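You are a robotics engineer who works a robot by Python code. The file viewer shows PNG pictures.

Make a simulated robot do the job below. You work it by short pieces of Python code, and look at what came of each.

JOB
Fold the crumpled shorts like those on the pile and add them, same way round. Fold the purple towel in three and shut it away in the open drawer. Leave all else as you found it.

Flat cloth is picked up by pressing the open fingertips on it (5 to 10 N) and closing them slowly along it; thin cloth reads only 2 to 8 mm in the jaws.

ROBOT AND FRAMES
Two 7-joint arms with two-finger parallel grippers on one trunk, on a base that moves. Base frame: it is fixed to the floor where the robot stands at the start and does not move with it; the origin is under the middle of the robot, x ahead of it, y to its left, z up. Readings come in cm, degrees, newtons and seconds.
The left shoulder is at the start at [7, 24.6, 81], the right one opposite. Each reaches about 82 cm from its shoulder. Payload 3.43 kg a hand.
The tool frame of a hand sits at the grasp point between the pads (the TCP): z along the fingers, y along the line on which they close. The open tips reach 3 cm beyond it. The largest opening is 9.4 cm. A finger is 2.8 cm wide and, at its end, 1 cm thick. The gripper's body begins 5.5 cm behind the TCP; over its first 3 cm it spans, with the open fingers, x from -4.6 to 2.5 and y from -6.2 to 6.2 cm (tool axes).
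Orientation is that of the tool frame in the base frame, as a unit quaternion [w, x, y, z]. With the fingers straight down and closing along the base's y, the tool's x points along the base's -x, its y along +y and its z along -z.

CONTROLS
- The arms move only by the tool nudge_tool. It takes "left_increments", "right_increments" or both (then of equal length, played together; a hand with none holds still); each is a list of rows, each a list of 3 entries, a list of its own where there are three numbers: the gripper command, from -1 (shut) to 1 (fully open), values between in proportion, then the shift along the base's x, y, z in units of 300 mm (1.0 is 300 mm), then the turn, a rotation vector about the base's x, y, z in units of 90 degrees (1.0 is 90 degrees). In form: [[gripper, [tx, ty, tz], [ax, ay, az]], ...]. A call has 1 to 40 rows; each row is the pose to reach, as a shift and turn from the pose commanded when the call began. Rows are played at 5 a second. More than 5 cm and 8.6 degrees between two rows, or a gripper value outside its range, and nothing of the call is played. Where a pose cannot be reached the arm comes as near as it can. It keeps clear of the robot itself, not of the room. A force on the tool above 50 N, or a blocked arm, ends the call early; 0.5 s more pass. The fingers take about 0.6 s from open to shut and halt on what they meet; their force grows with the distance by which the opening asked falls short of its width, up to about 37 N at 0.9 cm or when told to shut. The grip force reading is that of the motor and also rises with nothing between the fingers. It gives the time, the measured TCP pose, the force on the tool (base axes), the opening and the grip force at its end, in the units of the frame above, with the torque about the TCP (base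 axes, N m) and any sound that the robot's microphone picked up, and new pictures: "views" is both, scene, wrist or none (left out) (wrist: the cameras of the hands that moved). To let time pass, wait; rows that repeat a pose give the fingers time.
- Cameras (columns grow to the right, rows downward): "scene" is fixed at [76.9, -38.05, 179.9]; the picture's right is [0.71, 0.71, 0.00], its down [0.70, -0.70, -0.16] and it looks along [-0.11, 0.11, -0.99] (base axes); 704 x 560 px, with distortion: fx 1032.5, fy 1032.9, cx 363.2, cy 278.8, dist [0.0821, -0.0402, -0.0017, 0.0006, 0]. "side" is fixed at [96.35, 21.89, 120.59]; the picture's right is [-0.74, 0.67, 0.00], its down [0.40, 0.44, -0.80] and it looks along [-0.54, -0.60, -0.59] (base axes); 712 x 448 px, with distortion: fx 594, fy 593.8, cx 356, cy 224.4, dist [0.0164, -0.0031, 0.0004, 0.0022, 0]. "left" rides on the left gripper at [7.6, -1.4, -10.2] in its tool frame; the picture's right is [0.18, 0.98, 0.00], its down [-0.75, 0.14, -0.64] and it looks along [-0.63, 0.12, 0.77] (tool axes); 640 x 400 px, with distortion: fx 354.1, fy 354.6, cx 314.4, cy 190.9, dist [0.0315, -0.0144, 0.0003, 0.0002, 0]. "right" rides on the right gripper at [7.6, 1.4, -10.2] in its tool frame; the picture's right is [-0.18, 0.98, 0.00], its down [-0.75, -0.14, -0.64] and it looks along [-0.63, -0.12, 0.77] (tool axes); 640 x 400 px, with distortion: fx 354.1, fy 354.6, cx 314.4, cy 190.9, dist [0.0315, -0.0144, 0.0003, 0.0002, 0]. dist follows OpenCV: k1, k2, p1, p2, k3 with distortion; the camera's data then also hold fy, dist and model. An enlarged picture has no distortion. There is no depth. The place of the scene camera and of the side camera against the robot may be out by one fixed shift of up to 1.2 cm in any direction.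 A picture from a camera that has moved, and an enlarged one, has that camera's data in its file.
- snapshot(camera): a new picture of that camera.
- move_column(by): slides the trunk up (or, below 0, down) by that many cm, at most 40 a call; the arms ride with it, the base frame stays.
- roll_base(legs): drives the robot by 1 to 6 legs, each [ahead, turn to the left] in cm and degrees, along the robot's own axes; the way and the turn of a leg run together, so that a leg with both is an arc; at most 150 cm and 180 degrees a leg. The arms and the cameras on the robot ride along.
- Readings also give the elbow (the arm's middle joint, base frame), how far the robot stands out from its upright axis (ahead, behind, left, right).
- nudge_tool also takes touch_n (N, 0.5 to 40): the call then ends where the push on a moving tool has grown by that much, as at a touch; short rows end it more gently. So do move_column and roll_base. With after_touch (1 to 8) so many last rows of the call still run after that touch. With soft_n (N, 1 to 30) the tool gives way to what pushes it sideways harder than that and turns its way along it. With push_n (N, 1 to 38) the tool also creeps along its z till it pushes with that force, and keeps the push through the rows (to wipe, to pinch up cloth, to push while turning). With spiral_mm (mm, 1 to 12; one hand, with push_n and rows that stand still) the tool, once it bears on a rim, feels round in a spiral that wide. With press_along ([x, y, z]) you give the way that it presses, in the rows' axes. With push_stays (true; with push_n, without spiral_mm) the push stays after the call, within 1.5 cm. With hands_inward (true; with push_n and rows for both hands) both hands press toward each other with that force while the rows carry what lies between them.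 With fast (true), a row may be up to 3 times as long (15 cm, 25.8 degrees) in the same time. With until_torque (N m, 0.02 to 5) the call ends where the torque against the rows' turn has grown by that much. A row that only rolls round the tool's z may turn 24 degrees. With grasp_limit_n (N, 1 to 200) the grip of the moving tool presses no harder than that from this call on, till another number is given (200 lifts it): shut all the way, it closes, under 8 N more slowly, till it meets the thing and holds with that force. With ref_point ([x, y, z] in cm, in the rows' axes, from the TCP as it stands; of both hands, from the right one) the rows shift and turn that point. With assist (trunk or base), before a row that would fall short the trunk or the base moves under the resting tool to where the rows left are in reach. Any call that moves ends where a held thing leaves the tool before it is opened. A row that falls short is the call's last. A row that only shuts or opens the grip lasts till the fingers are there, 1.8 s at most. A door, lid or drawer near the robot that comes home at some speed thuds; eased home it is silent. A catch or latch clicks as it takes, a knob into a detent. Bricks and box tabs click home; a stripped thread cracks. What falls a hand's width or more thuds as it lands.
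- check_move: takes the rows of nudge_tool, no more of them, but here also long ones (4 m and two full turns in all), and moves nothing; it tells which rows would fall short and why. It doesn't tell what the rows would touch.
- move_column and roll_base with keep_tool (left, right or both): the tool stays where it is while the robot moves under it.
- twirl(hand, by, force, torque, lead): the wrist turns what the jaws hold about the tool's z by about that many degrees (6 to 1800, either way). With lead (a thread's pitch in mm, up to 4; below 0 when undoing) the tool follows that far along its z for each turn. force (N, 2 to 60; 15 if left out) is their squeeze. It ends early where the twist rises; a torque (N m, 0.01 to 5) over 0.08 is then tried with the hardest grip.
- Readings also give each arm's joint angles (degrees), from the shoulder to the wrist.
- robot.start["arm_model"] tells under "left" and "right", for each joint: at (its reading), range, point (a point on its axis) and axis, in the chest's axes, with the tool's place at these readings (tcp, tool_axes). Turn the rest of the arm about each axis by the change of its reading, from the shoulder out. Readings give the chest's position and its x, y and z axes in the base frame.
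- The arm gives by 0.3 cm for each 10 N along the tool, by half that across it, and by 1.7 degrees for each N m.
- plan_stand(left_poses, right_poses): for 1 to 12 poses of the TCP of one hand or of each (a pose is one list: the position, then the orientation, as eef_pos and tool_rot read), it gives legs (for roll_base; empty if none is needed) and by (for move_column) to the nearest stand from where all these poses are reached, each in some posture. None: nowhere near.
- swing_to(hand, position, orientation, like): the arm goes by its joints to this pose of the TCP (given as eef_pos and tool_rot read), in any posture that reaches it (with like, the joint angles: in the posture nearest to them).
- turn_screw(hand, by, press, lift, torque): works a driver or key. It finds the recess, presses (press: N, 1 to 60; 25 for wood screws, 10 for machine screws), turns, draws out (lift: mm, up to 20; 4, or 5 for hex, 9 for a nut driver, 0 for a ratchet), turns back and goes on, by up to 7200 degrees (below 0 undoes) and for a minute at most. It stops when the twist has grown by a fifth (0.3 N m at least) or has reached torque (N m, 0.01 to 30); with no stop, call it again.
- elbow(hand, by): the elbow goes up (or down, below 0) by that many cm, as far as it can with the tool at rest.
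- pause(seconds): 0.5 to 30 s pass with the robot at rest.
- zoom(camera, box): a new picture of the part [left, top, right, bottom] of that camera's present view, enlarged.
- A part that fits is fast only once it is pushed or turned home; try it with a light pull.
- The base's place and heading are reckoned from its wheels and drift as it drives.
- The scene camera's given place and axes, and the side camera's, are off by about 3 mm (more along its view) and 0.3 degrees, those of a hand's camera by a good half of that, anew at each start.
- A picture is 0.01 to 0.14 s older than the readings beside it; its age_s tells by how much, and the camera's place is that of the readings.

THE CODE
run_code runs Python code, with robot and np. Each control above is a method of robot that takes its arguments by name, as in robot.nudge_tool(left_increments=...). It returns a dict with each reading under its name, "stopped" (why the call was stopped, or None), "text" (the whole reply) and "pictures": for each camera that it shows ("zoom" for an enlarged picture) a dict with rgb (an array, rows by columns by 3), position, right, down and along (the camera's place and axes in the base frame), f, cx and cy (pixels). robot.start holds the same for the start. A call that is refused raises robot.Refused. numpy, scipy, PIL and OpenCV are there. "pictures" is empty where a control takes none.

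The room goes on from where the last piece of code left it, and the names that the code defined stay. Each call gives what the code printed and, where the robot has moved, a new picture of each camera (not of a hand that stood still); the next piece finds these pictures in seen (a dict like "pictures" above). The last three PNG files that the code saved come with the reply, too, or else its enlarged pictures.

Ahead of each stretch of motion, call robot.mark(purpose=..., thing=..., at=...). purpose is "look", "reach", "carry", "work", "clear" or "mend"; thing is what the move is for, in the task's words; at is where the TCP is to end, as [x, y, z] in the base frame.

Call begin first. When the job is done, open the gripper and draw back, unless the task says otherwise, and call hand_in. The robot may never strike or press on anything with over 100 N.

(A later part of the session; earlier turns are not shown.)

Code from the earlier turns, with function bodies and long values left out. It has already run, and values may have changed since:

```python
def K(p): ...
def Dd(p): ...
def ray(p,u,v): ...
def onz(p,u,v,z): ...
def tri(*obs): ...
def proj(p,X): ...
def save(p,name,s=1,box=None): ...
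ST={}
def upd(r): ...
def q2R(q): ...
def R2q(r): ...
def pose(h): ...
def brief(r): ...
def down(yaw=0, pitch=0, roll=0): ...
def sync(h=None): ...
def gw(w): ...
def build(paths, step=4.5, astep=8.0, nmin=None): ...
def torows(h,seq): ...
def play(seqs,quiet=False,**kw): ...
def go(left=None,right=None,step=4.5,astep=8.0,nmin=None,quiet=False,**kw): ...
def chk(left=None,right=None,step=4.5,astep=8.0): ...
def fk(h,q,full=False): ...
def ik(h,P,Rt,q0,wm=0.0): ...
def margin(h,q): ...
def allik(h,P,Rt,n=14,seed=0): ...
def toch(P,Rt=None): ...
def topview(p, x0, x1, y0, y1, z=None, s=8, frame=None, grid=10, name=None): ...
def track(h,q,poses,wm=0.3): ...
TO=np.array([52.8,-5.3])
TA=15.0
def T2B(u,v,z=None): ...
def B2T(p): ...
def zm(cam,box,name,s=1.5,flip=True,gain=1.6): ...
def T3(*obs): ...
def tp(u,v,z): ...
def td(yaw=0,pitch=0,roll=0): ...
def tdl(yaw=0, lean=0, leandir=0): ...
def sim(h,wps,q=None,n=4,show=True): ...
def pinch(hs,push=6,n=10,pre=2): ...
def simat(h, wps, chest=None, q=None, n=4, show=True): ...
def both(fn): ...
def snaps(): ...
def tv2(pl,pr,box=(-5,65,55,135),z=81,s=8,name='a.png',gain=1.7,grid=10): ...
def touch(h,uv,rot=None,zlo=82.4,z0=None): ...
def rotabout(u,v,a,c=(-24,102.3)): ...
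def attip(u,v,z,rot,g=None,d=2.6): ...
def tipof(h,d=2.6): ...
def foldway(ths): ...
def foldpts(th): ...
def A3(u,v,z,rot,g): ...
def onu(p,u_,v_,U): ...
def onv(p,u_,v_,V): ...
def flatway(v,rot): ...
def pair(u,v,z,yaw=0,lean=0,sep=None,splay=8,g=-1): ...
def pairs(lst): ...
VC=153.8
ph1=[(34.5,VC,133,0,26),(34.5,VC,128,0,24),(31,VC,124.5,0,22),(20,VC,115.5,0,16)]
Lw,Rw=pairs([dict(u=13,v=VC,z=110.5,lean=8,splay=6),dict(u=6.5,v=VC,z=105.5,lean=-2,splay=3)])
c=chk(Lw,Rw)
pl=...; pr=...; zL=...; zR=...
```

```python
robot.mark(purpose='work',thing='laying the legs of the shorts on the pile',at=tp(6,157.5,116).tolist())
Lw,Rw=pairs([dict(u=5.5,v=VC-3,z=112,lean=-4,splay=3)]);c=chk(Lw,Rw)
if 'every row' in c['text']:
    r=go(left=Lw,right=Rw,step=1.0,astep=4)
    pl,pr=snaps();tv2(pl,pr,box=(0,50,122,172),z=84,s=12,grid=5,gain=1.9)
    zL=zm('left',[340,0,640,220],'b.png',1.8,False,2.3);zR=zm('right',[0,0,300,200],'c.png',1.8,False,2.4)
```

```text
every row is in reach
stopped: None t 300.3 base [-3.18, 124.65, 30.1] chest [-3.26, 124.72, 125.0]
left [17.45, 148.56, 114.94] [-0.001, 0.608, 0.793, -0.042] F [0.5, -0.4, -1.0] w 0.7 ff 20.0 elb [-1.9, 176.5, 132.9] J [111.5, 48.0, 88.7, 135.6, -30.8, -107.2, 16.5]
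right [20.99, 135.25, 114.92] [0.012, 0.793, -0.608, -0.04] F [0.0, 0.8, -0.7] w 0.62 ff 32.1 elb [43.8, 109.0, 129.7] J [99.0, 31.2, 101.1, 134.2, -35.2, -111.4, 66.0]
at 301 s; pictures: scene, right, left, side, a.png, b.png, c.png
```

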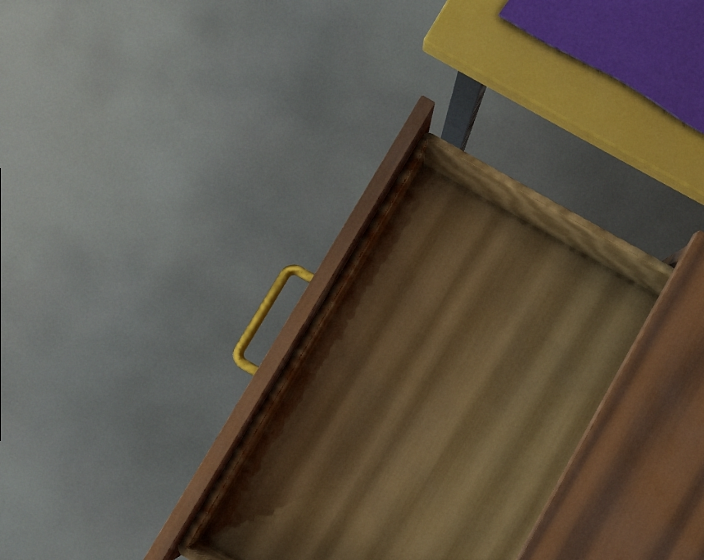

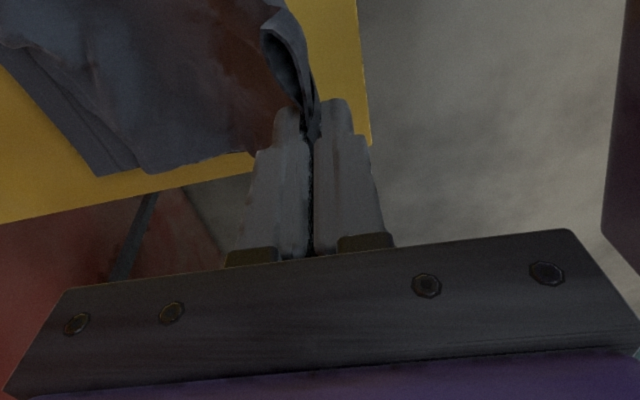

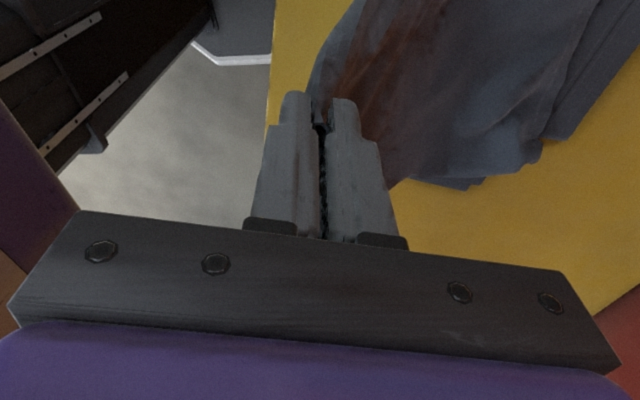

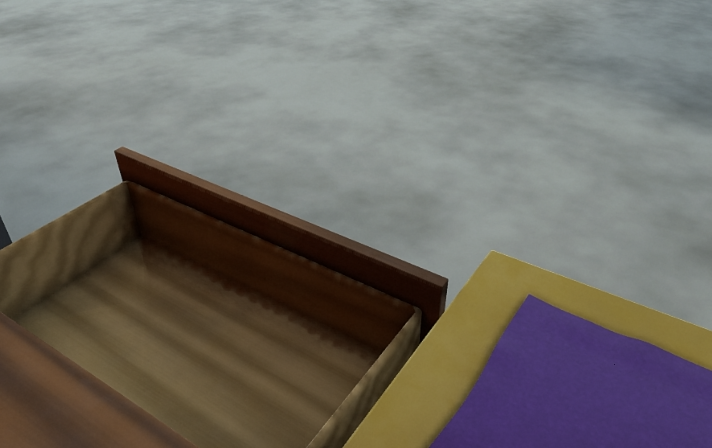

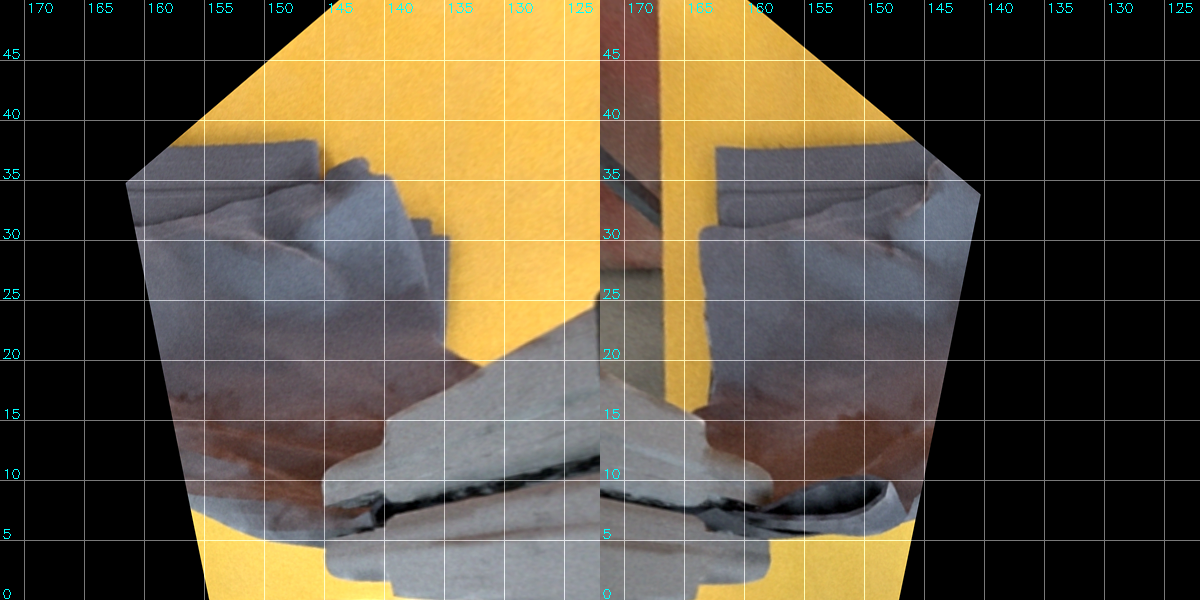

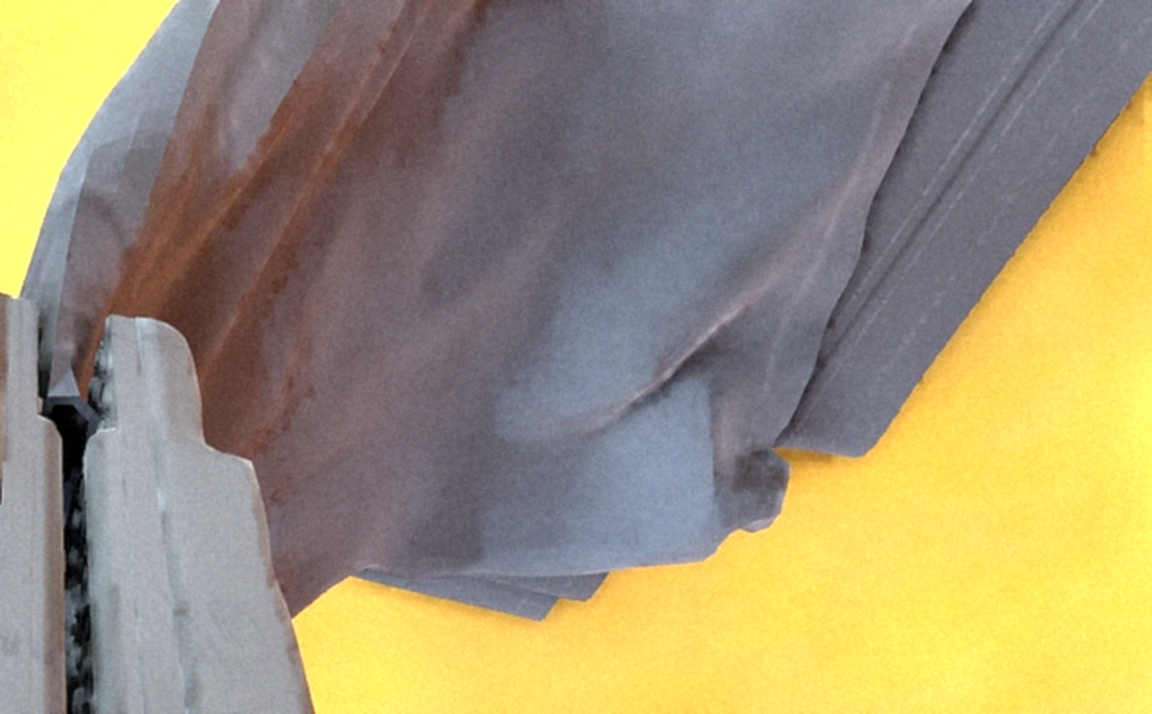

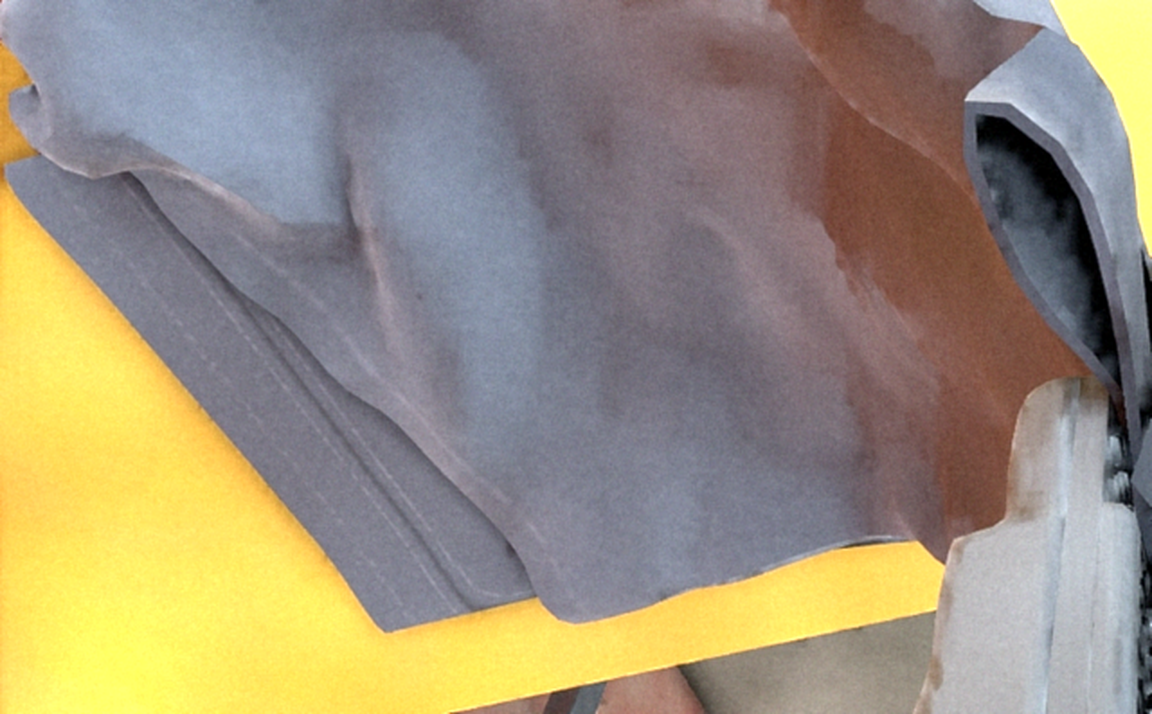

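```python
up=[dict(u=9,v=150.5,z=122,yaw=-2,lean=5,splay=5),dict(u=18,v=149.5,z=134,yaw=-4,lean=18,splay=8),dict(u=44,v=146.8,z=135.5,yaw=-7,lean=36,splay=8)]
dn=[dict(u=41,v=147.1,z=132.5,yaw=-7,lean=33,splay=8),dict(u=31,v=148.2,z=128,yaw=-7,lean=24,splay=8),dict(u=19,v=149.6,z=120.5,yaw=-7,lean=14,splay=6),dict(u=6,v=151.2,z=112,yaw=-7,lean=-2,splay=3)]
Lw,Rw=pairs(up+dn);sim('left',Lw);sim('right',Rw);c=chk(Lw,Rw)
if 'every row' in c['text']:
    robot.mark(purpose='mend',thing='the tucked leg of the shorts',at=Lw[2][0].tolist())
    r=go(left=Lw[:3],right=Rw[:3],step=2.2,astep=4,quiet=True);print(r['stopped'],ST['left_width'],ST['right_width'])
    robot.mark(purpose='carry',thing='the shorts onto the pile',at=Lw[-1][0].tolist())
    r=go(left=Lw[3:],right=Rw[3:],step=1.5,astep=4)
    pl,pr=snaps();tv2(pl,pr,box=(0,50,122,172),z=84,s=12,grid=5,gain=1.9)
    zL=zm('left',[340,0,640,220],'b.png',1.8,False,2.3);zR=zm('right',[0,0,300,200],'c.png',1.8,False,2.4)
```

```text
left [  8.98 157.52 124.98] [ 129.   46.   88.  126.  -20. -108.    8.] err 0.00 margin 11
left [ 17.58 156.71 136.83] [ 134.   37.   91.  102.  -22. -110.   -4.] err 0.00 margin 24
left [ 43.14 154.13 137.9 ] [123.   3.  83.  44. -42. -87. -46.] err 0.00 margin 26
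left [ 40.27 154.41 134.99] [124.  11.  81.  59. -43. -85. -40.] err 0.00 margin 28
left [ 30.67 155.46 130.71] [126.  25.  82.  86. -40. -91. -25.] err 0.00 margin 38
left [ 19.14 156.7  123.39] [125.  39.  82. 114. -38. -95. -10.] err 0.00 margin 30
left [  6.95 158.04 114.99] [123.  47.  78. 134. -32. -99.   2.] err 0.00 margin 10
right [  8.49 143.5  124.98] [ 131.   35.   92.  127.  -21. -105.   53.] err 0.00 margin 11
right [ 16.58 142.41 136.83] [ 140.   36.   92.  109.  -17. -122.   47.] err 0.00 margin 21
right [ 41.39 139.9  137.9 ] [ 131.   33.   81.   82.  -55. -106.   11.] err 0.00 margin 32
right [ 38.52 140.18 134.99] [ 131.   35.   80.   90.  -53. -106.   16.] err 0.00 margin 39
right [ 28.93 141.23 130.71] [ 132.   39.   82.  106.  -42. -110.   31.] err 0.00 margin 38
right [ 17.42 142.68 123.39] [ 130.   39.   84.  124.  -35. -106.   48.] err 0.00 margin 20
right [  5.26 144.33 114.99] [122.  31.  85. 135. -35. -91.  59.] err 0.00 margin 9
every row is in reach
None 0.68 0.62
stopped: None t 313.0 base [-3.18, 124.65, 30.1] chest [-3.29, 124.72, 125.02]
left [18.49, 149.21, 114.99] [0.011, 0.656, 0.754, -0.03] F [0.0, -0.4, -0.9] w 0.7 ff 19.3 elb [-1.8, 176.6, 132.1] J [109.1, 48.2, 90.5, 134.6, -32.8, -108.6, 9.5]
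right [20.41, 135.51, 115.0] [-0.006, 0.755, -0.655, -0.028] F [-0.4, -0.1, -0.3] w 0.62 ff 31.2 elb [43.6, 109.9, 130.4] J [100.5, 29.3, 100.7, 134.8, -36.7, -111.3, 75.2]
at 313 s; pictures: scene, right, left, side, a.png, b.png, c.png
```

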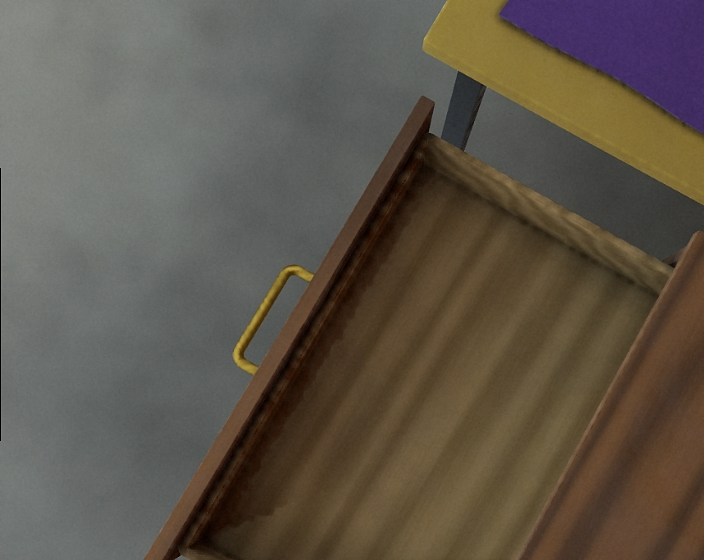

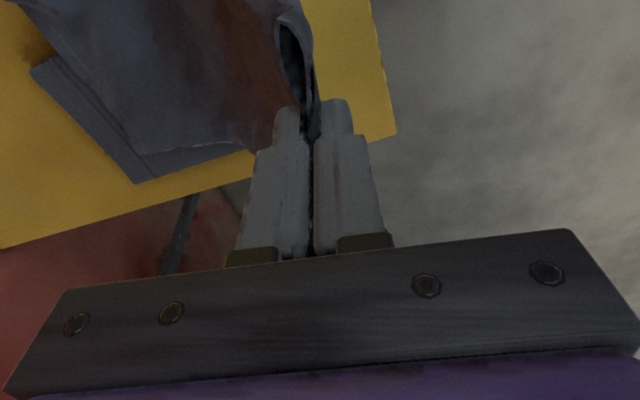

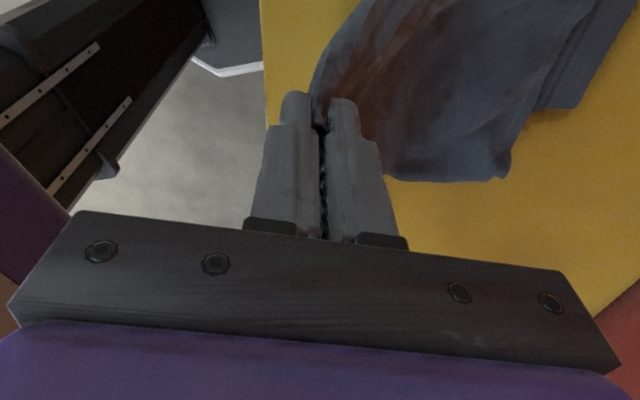

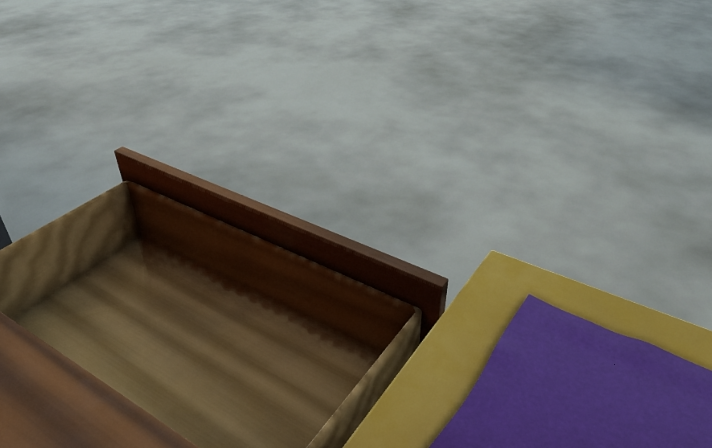

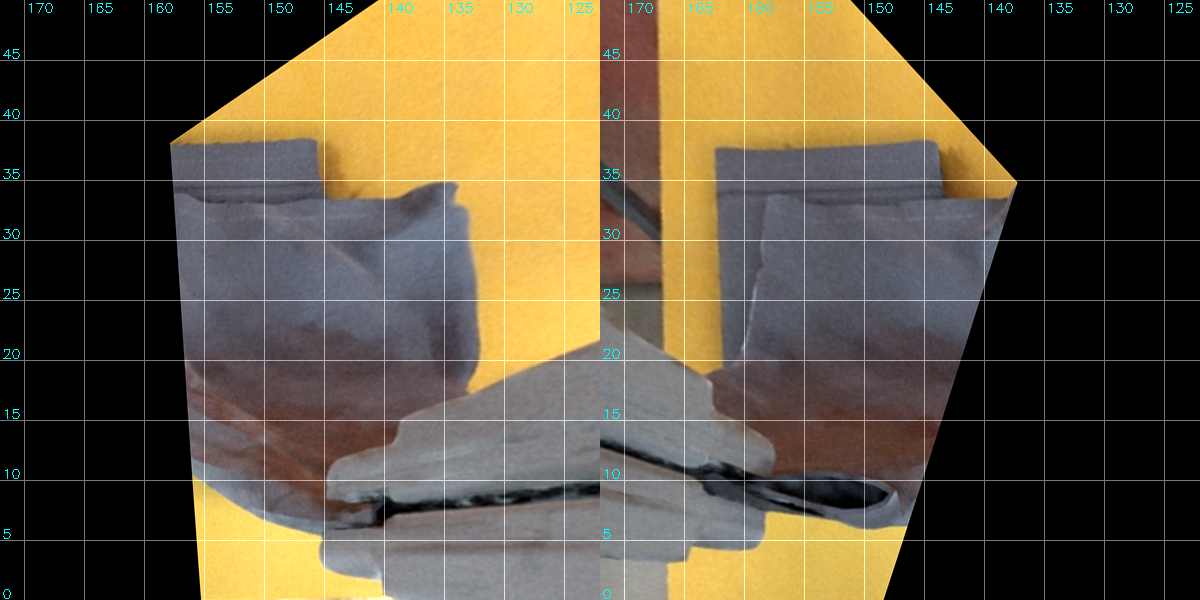

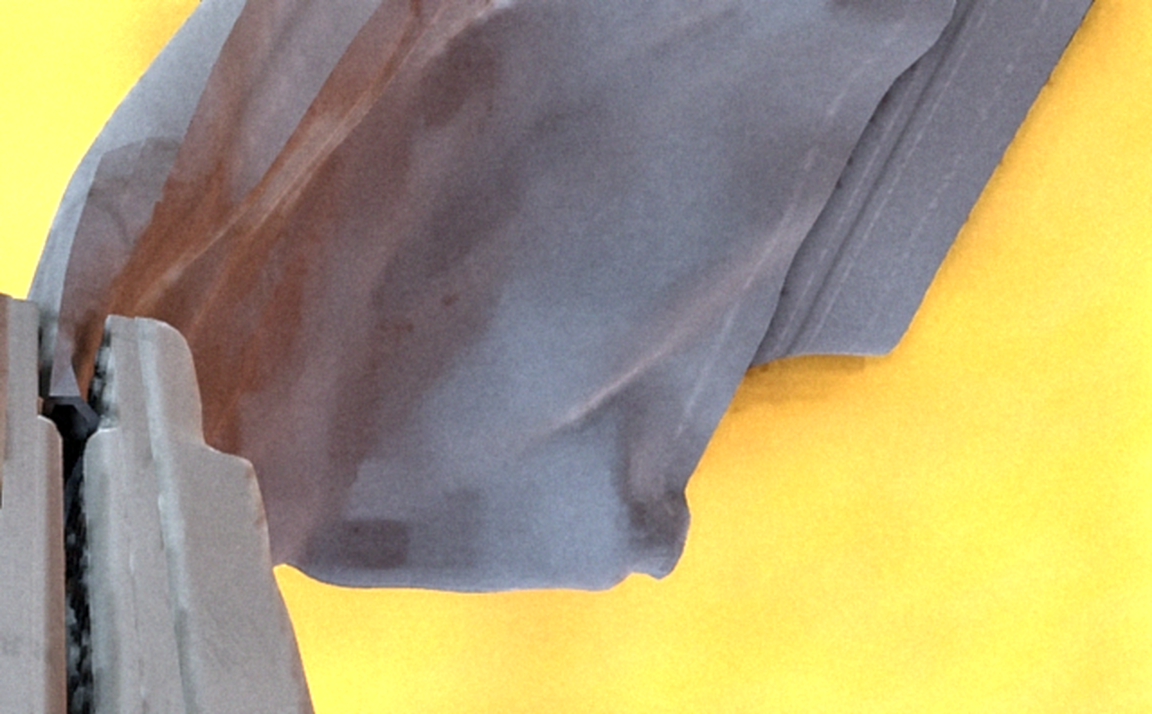

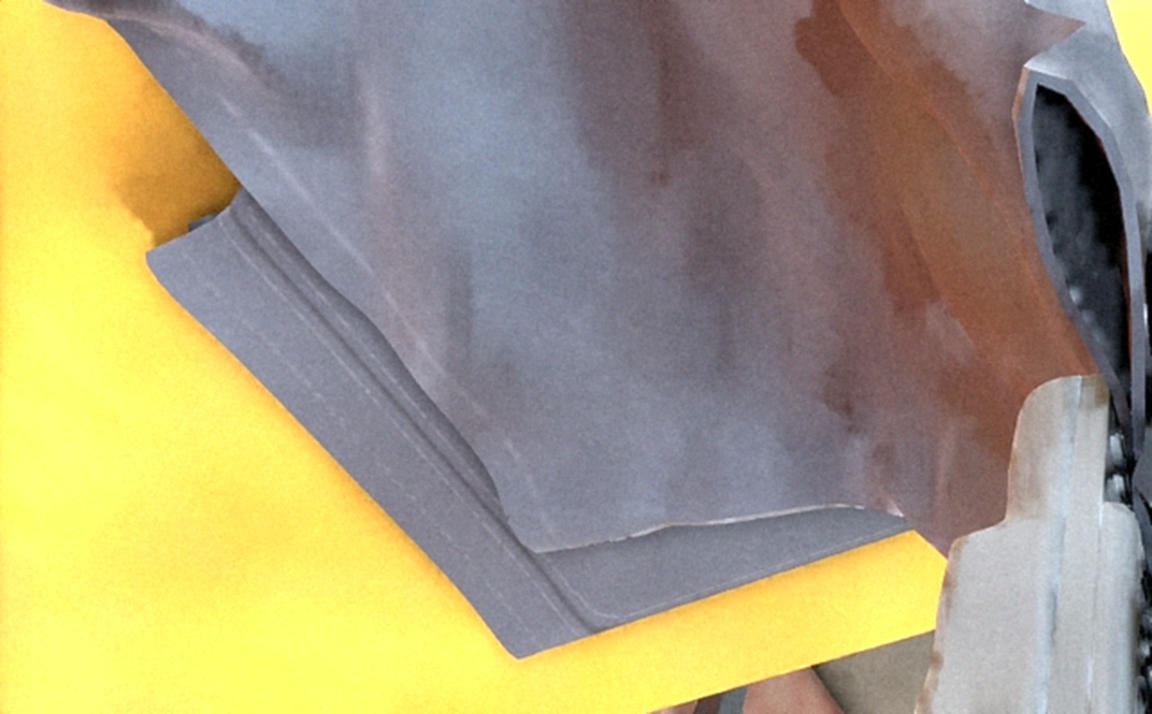

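```python
from scipy.ndimage import gaussian_filter, uniform_filter
def avgzoom(cam,box,n=4):
    zs=[robot.zoom(camera=cam,box=box)['pictures']['zoom'] for i in range(n)]
    z=dict(zs[0]);z['rgb']=np.mean([a['rgb'].astype(np.float32) for a in zs],0).astype(np.float32);return z
def sweep(pa,pb,box,zs,s=10,s1=1.2,s2=9,win=30):
    sc_=[]
    for z_ in zs:
        ims=[]
        for p in(pa,pb):
            im=topview(p,*box,z=z_,s=s,frame=(TO,TA),grid=0).astype(np.float32).mean(2)
            m=im>1;g=np.log(np.maximum(im,5));g=gaussian_filter(g,s1)-gaussian_filter(g,s2)
            g=np.clip(g,-.03,.03)*(gaussian_filter(m.astype(float),s2)>.97);ims.append(g)
        a,b=ims;f=lambda x:gaussian_filter(x,win/3)
        sc_.append(f(a*b)/np.sqrt(f(a*a)*f(b*b)+1e-12))
    sc_=np.array(sc_);return np.array(zs)[sc_.argmax(0)],sc_.max(0)
za=avgzoom('left',[420,0,640,190]);zb=avgzoom('right',[0,0,230,190])
box=(16,40,138,162);zs=np.arange(81,89.1,.2)
H,C=sweep(za,zb,box,zs)
print('v   ',' '.join('%5d'%v for v in range(160,139,-2)))
for u in range(38,17,-2): print('u=%2d'%u,' '.join(('%5.1f'%H[int((40-u)*10),int((162-v)*10)] if C[int((40-u)*10),int((162-v)*10)]>.45 else '    .') for v in range(160,139,-2)))
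a=topview(za,*box,z=84.5,s=25,frame=(TO,TA),grid=0);b=topview(zb,*box,z=84.5,s=25,frame=(TO,TA),grid=0)
save(np.clip(np.hstack([(a-35)*4,(b-25)*5]),0,255),'a.png')
```

```text
v      160   158   156   154   152   150   148   146   144   142   140
u=38     .     .  86.6  82.6  81.0  81.0  81.6  83.8  87.2  86.4  81.0
u=36     .     .  88.6  81.8  81.6  81.4  82.0  82.0  81.8  88.0  83.6
u=34     .     .     .  82.8  82.8  82.6  82.6  82.6  82.6  82.2  83.6
u=32     .     .  83.0  83.2  83.2  83.8  83.8  83.8  83.4  83.0  83.6
u=30     .     .  87.0  83.4  83.4  84.6  85.0  86.4  83.6  83.4     .
u=28     .     .  87.6  83.2  83.4  83.4  84.8  84.2  83.8  83.8     .
u=26     .     .     .  83.6  83.6  83.4  83.4  84.0  84.0  83.6     .
u=24     .     .     .  83.8     .  83.4  84.8  83.6  83.8  88.2     .
u=22     .     .     .  84.4  84.8  84.8  84.8  84.8  84.8  88.2     .
u=20     .     .     .  85.2  85.2  84.8  85.0  81.4     .     .     .
u=18     .     .     .  85.8  86.0  86.0  85.6  86.0  87.4     .     .
at 313 s; pictures: a.png
```

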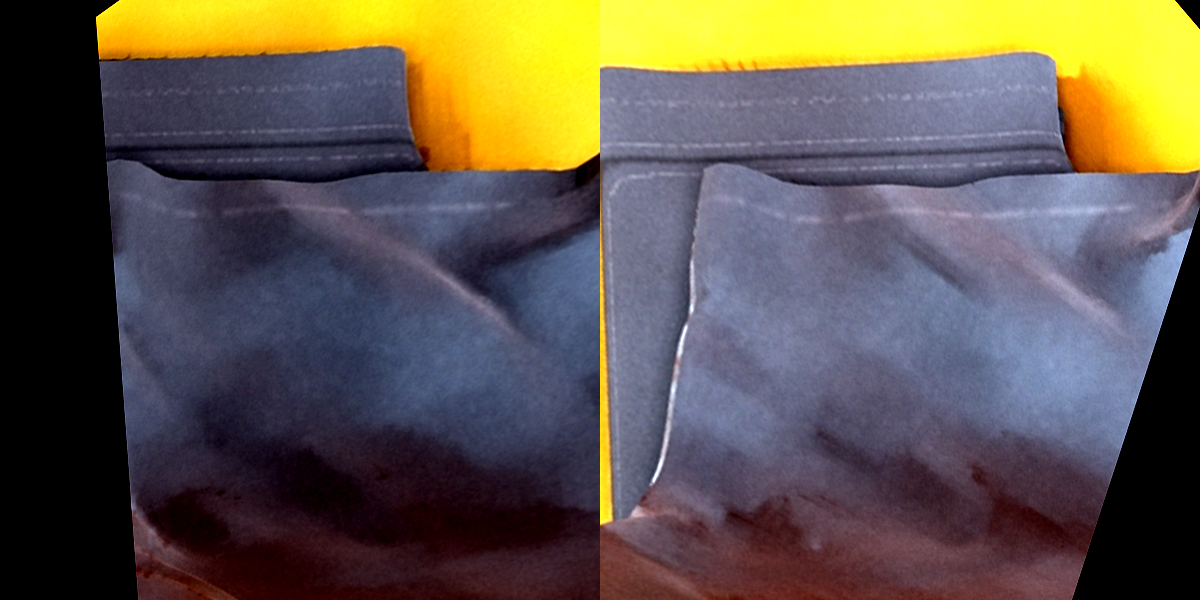

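```python
import inspect
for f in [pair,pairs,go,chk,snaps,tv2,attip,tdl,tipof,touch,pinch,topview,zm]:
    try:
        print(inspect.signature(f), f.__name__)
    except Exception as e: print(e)
print({k:v for k,v in ST.items() if k not in ('text','pictures')}.keys())
print(tipof('left',3),tipof('right',3))
pl=robot.snapshot(camera='left')['pictures']['left']; pr=robot.snapshot(camera='right')['pictures']['right']
from PIL import Image
Image.fromarray(np.hstack([pl['rgb'],pr['rgb']])).save('cur.png')
```

```text
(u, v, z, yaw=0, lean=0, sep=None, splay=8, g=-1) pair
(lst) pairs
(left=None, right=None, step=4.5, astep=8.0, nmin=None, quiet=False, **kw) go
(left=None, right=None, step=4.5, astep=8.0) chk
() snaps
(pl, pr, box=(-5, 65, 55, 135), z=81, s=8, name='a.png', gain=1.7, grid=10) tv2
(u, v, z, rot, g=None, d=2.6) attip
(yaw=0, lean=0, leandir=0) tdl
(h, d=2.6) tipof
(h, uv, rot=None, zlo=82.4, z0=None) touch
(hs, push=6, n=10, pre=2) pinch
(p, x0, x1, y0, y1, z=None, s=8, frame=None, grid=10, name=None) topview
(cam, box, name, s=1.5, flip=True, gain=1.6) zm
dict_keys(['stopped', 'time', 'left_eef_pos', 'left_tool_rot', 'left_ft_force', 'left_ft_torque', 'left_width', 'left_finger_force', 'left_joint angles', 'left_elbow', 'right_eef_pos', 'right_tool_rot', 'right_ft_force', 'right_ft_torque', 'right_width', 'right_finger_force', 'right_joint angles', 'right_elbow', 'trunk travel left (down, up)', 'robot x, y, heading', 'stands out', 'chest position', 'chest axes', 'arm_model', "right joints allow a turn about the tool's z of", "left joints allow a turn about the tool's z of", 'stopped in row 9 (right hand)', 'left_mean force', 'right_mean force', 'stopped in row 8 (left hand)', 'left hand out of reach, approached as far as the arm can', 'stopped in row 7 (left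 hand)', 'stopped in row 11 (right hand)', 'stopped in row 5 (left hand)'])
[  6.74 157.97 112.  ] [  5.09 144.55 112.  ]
at 313 s; pictures: cur.png
```

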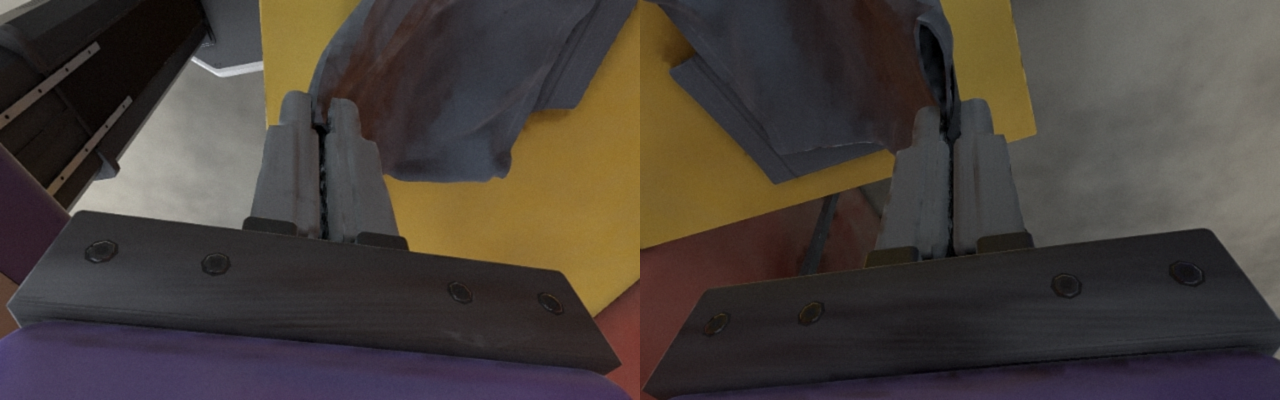

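```python
tv2(pl,pr,box=(-5,55,120,175),z=83.3,s=10,name='a.png')
VC=153.8
ph3=[(7.5,152.3,108.5,-4,-1,None,3),(9,153.3,105.5,-1,0,None,3),(14,VC,105,0,2,None,3),(22,VC,101.5,0,-4,None,3),(30,VC,94,0,-8,None,3),(35.6,VC,87,0,-10,None,3)]
L,R=pairs(ph3)
c=chk(L,R); print(c['text'])
for w in (L[-1],R[-1]): print(B2T(w[0]), np.round(w[1],2))
print(ST['chest position'],ST['robot x, y, heading'],ST['trunk travel left (down, up)'])
print(ST['left_joint angles'],ST['right_joint angles'])
```

```text
Traceback (most recent call last):
  File "code104", line 5, in <module>
    c=chk(L,R); print(c['text'])
  File "code4", line 61, in chk
    s=build(paths,step,astep)
  File "code4", line 28, in build
    t=j/k; out[h].append((p0+(p-p0)*t,R.from_rotvec(dv*t)*r0,g0+(g-g0)*t))
                                      ^^^^^^^^^^^^^
AttributeError: 'list' object has no attribute 'from_rotvec'
at 313 s; pictures: a.png
```

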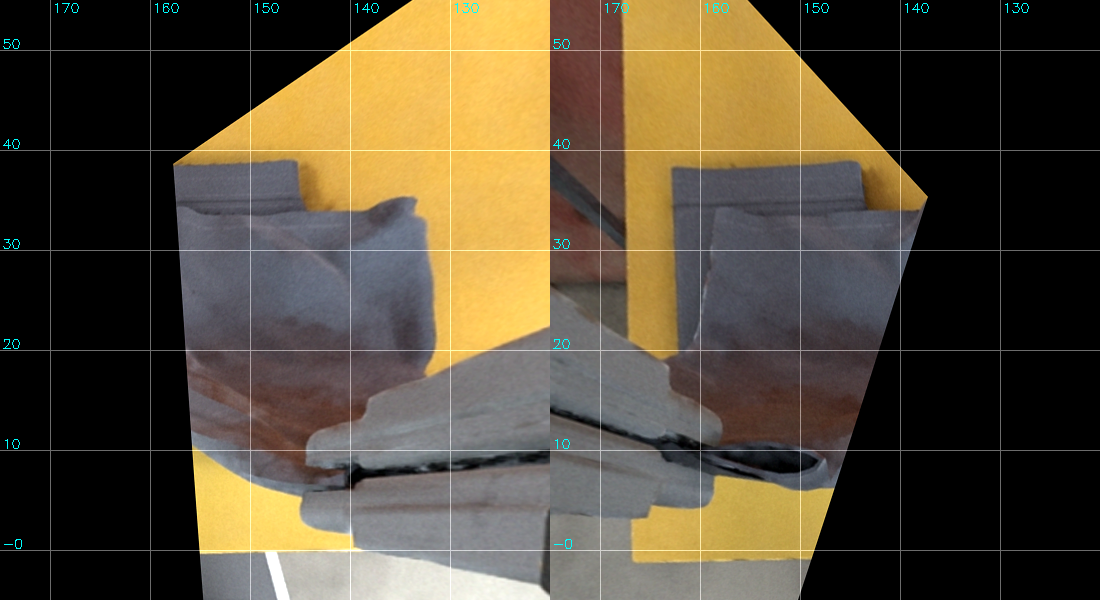

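```python
from scipy.spatial.transform import Rotation as R
wl,wr=pairs(ph3)
c=chk(wl,wr); print(c['text'])
for w in (wl[-1],wr[-1]): print(B2T(w[0]))
print(ST['chest position'],ST['robot x, y, heading'],ST['trunk travel left (down, up)'])
print(ST['left_joint angles'],ST['right_joint angles'])
for h in ('left','right'):
    p,r_=pose(h)[:2]; print(h,B2T(p)); print(np.round(r_.as_matrix(),2))
print(np.round(wl[-1][1].as_matrix(),2))
```

```text
every row is in reach
every row is in reach
[ 36.12 160.71  89.95]
[ 36.12 146.89  89.95]
[-3.29, 124.72, 125.02] [-3.18, 124.65, 30.1] [-83.0, 1.0]
[109.1, 48.2, 90.5, 134.6, -32.8, -108.6, 9.5] [100.5, 29.3, 100.7, 134.8, -36.7, -111.3, 75.2]
left [  6.85 158.13 114.99]
[[-0.14  0.99 -0.02]
 [ 0.99  0.14 -0.06]
 [-0.06 -0.03 -1.  ]]
right [  5.16 144.4  115.  ]
[[ 0.14 -0.99 -0.03]
 [-0.99 -0.14  0.05]
 [-0.05  0.03 -1.  ]]
[[-0.27  0.95 -0.15]
 [ 0.96  0.25 -0.1 ]
 [-0.05 -0.17 -0.98]]
at 313 s; pictures: scene, side
```

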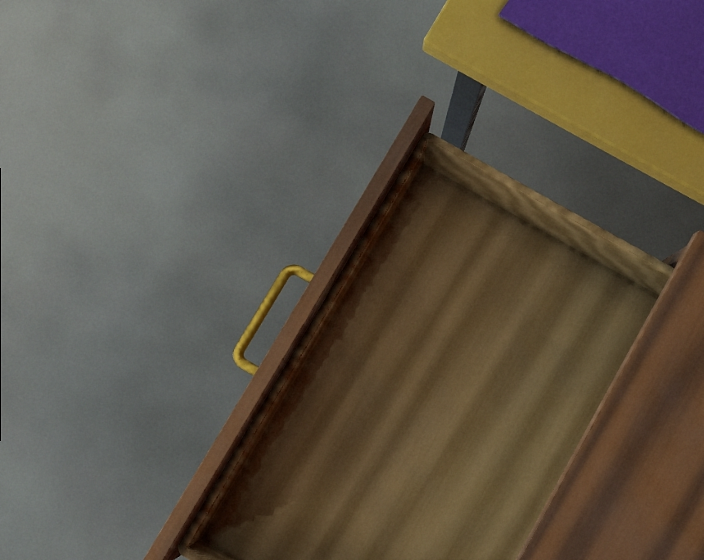

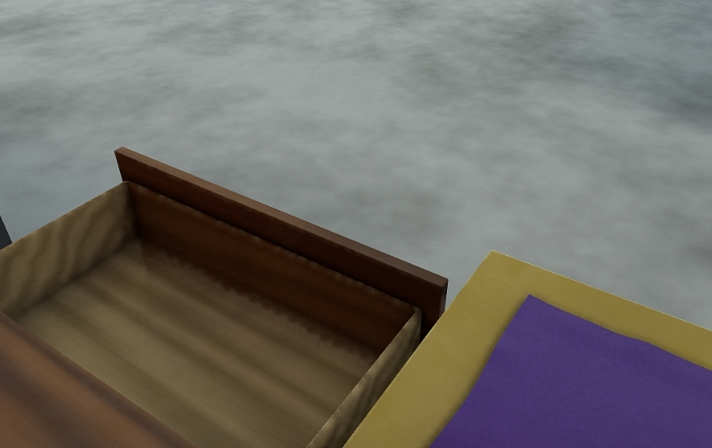

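```python
robot.mark(purpose='work',thing='shorts',at=[float(x) for x in np.round(tp(31,VC,96),1)])
wl,wr=pairs(ph3[:5])
r=go(wl,wr,step=3.0)
pl,pr=snaps()
tv2(pl,pr,box=(-5,55,120,175),z=83.5,s=10,name='a.png')
```

```text
stopped: None t 316.5 base [-3.18, 124.65, 30.1] chest [-3.31, 124.68, 124.87]
left [40.47, 157.77, 96.93] [-0.021, 0.606, 0.791, -0.072] F [-0.1, -0.7, -1.2] w 0.7 ff 19.9 elb [11.2, 169.5, 121.0] J [82.6, 19.6, 85.5, 71.8, -54.6, -103.7, -20.5]
right [44.0, 144.49, 96.96] [0.04, 0.79, -0.608, -0.064] F [-0.3, 0.8, 0.6] w 0.62 ff 31.0 elb [42.6, 110.9, 116.3] J [70.3, 26.4, 101.1, 85.8, -63.6, -109.8, 18.2]
at 317 s; pictures: scene, right, left, side, a.png
```

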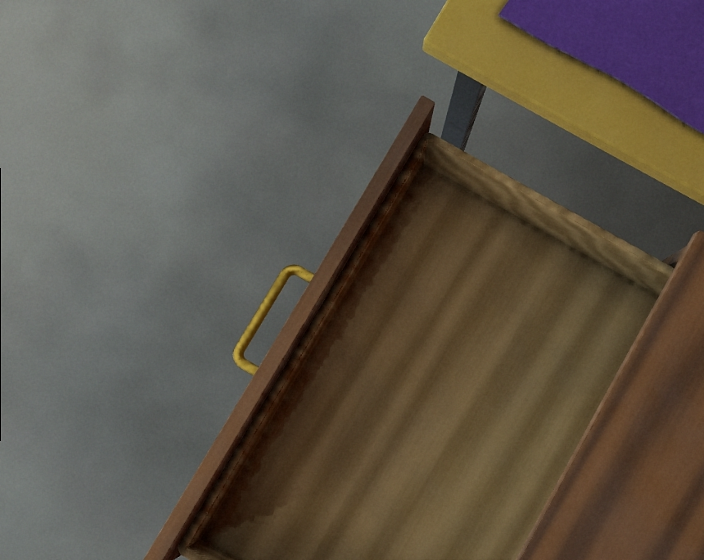

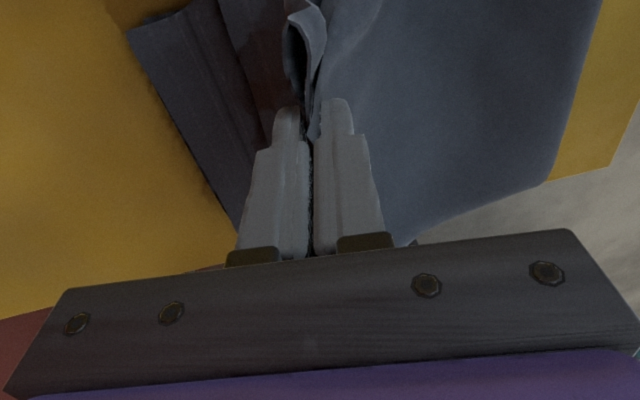

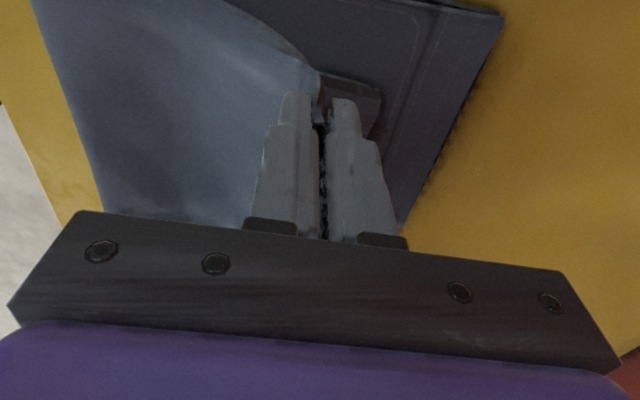

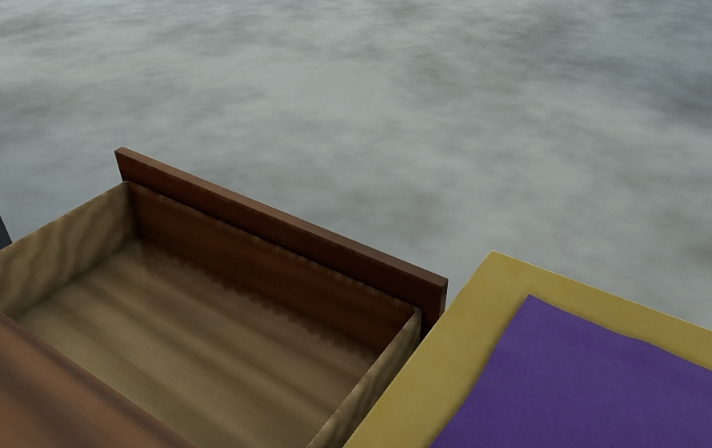

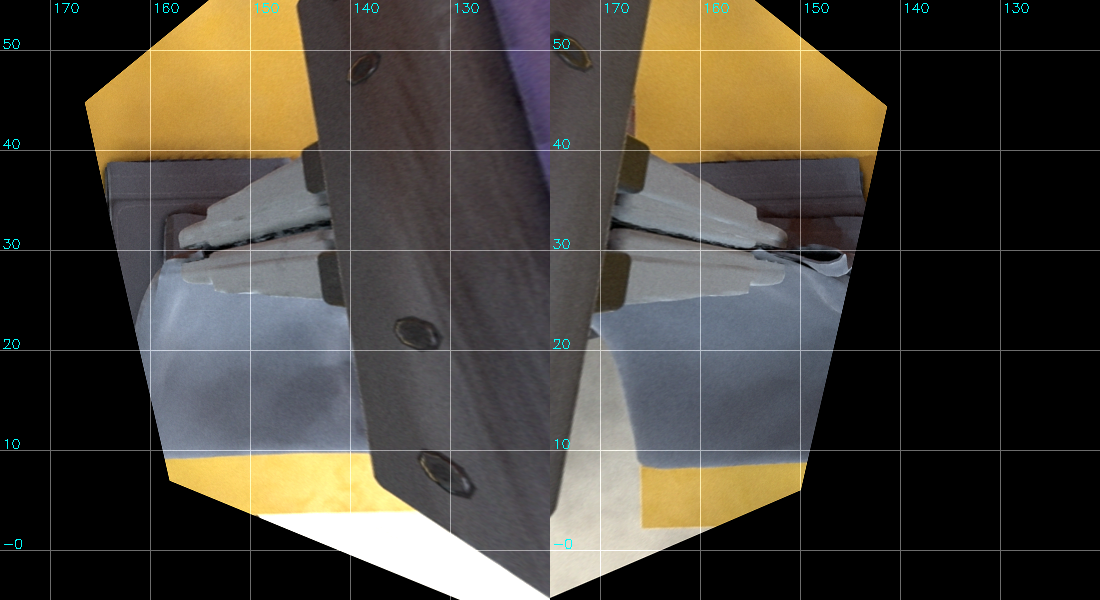

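```python
for ln in (-12,-16,-20,-25):
    wl,wr=pairs([(33,153.6,90.5,0,(ln-8)/2,None,3),(35,153.4,87.6,0,ln,None,3)])
    c=chk(wl,wr); print(ln,c['text'][:200])
```

```text
every row is in reach
-12 every row is in reach
left hand would fall short: row 3 (row 3: the arm is stretched; short by 0.6 cm and 1.0 degrees; the last pose is in reach with the trunk moved by -5.0 cm; with assist the robot looks for a place from which the rows are in reach)
-16 left hand would fall short: row 3 (row 3: the arm is stretched; short by 0.6 cm and 1.0 degrees; the last pose is in reach with the trunk moved by -5.0 cm; with assist the robot looks for a place from
left hand would fall short: row 3 (row 3: the arm is stretched; short by 1.7 cm and 3.0 degrees; the last pose is in reach with the trunk moved by -15.0 cm; with assist the robot looks for a place from which the rows are in reach)
-20 left hand would fall short: row 3 (row 3: the arm is stretched; short by 1.7 cm and 3.0 degrees; the last pose is in reach with the trunk moved by -15.0 cm; with assist the robot looks for a place fro
left hand would fall short: row 3, 4 (row 3: the arm is stretched; short by 0.8 cm and 2.0 degrees; no clear posture reaches the last pose from here; it does with the base 10.0 cm ahead and 0.0 to the left; it does with the tool turned by [8.0, -29.0, 1.0] degrees about the base axes; with assist the robot looks for a place from which the rows are in reach)
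-25 left hand would fall short: row 3, 4 (row 3: the arm is stretched; short by 0.8 cm and 2.0 degrees; no clear posture reaches the last pose from here; it does with the base 10.0 cm ahead and 0.0 to the
at 317 s; pictures: scene, side
```

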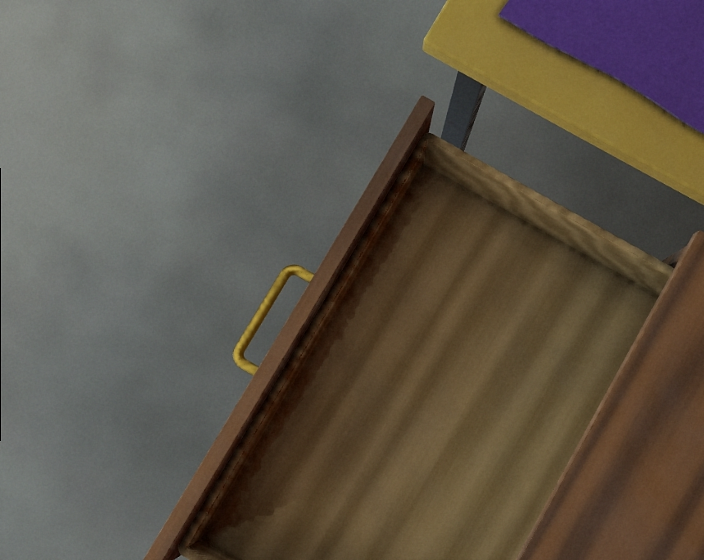

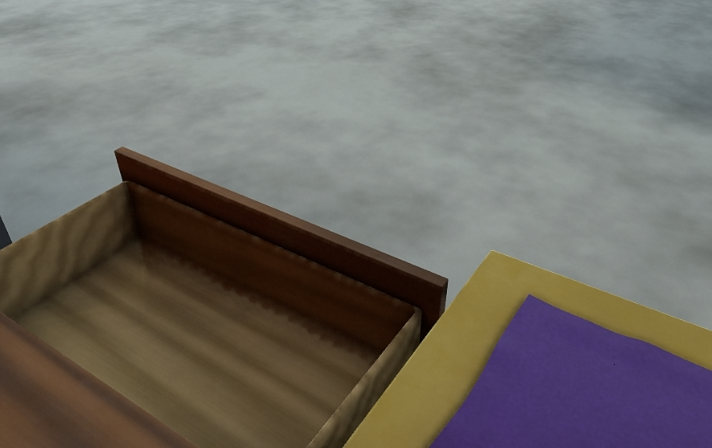

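```python
robot.mark(purpose='work',thing='shorts',at=[float(x) for x in np.round(tp(35.6,153.4,90.5),1)])
wl,wr=pairs([(33,153.6,90.5,0,-10,None,3),(35,153.4,87.7,0,-12,None,3)])
r=go(wl,wr,step=2.0)
robot.mark(purpose='clear',thing='shorts',at=[float(x) for x in np.round(tp(34,153.4,101),1)])
g_=gw(7)
wl,wr=pairs([(35,153.4,87.9,0,-12,None,3,gw(2.5)),(35,153.4,88.2,0,-12,None,3,gw(5)),(35.2,153.4,89,0,-12,None,3,g_),(35.4,153.4,91,0,-12,None,3,g_),(35.4,153.4,94,0,-11,None,3,g_),(34,153.4,99,0,-8,None,3,g_)])
c=chk(wl,wr); print(c['text'])
if 'every row' in c['text']:
    r=go(wl,wr,step=3.0)
pl,pr=snaps()
tv2(pl,pr,box=(-5,55,120,175),z=85,s=10,name='a.png')
```

```text
stopped: None t 319.1 base [-3.18, 124.65, 30.1] chest [-3.24, 124.68, 124.95]
left [45.69, 158.73, 90.6] [-0.043, 0.604, 0.79, -0.098] F [-0.4, 0.0, -0.3] w 0.7 ff 20.1 elb [16.7, 159.6, 117.7] J [75.8, -2.9, 85.0, 29.5, -54.3, -104.0, -39.8]
right [49.27, 145.5, 90.6] [0.065, 0.787, -0.607, -0.084] F [-0.3, 0.7, 1.1] w 0.62 ff 31.1 elb [41.0, 114.7, 114.0] J [66.1, 18.0, 102.6, 62.2, -67.2, -105.8, 0.9]
every row is in reach
every row is in reach
stopped: None t 321.7 base [-3.18, 124.65, 30.1] chest [-3.22, 124.69, 124.88]
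left [44.49, 158.43, 101.94] [-0.021, 0.606, 0.792, -0.071] F [0.0, -0.9, -0.8] w 7.04 ff 0.0 elb [13.9, 166.7, 122.8] J [86.0, 12.0, 89.3, 58.4, -49.2, -112.1, -22.0]
right [48.17, 145.18, 101.97] [0.04, 0.79, -0.609, -0.064] F [0.2, 1.0, 0.2] w 7.0 ff 0.0 elb [43.1, 112.3, 118.9] J [76.0, 24.4, 103.5, 77.7, -56.5, -116.6, 16.3]
at 322 s; pictures: scene, right, left, side, a.png
```

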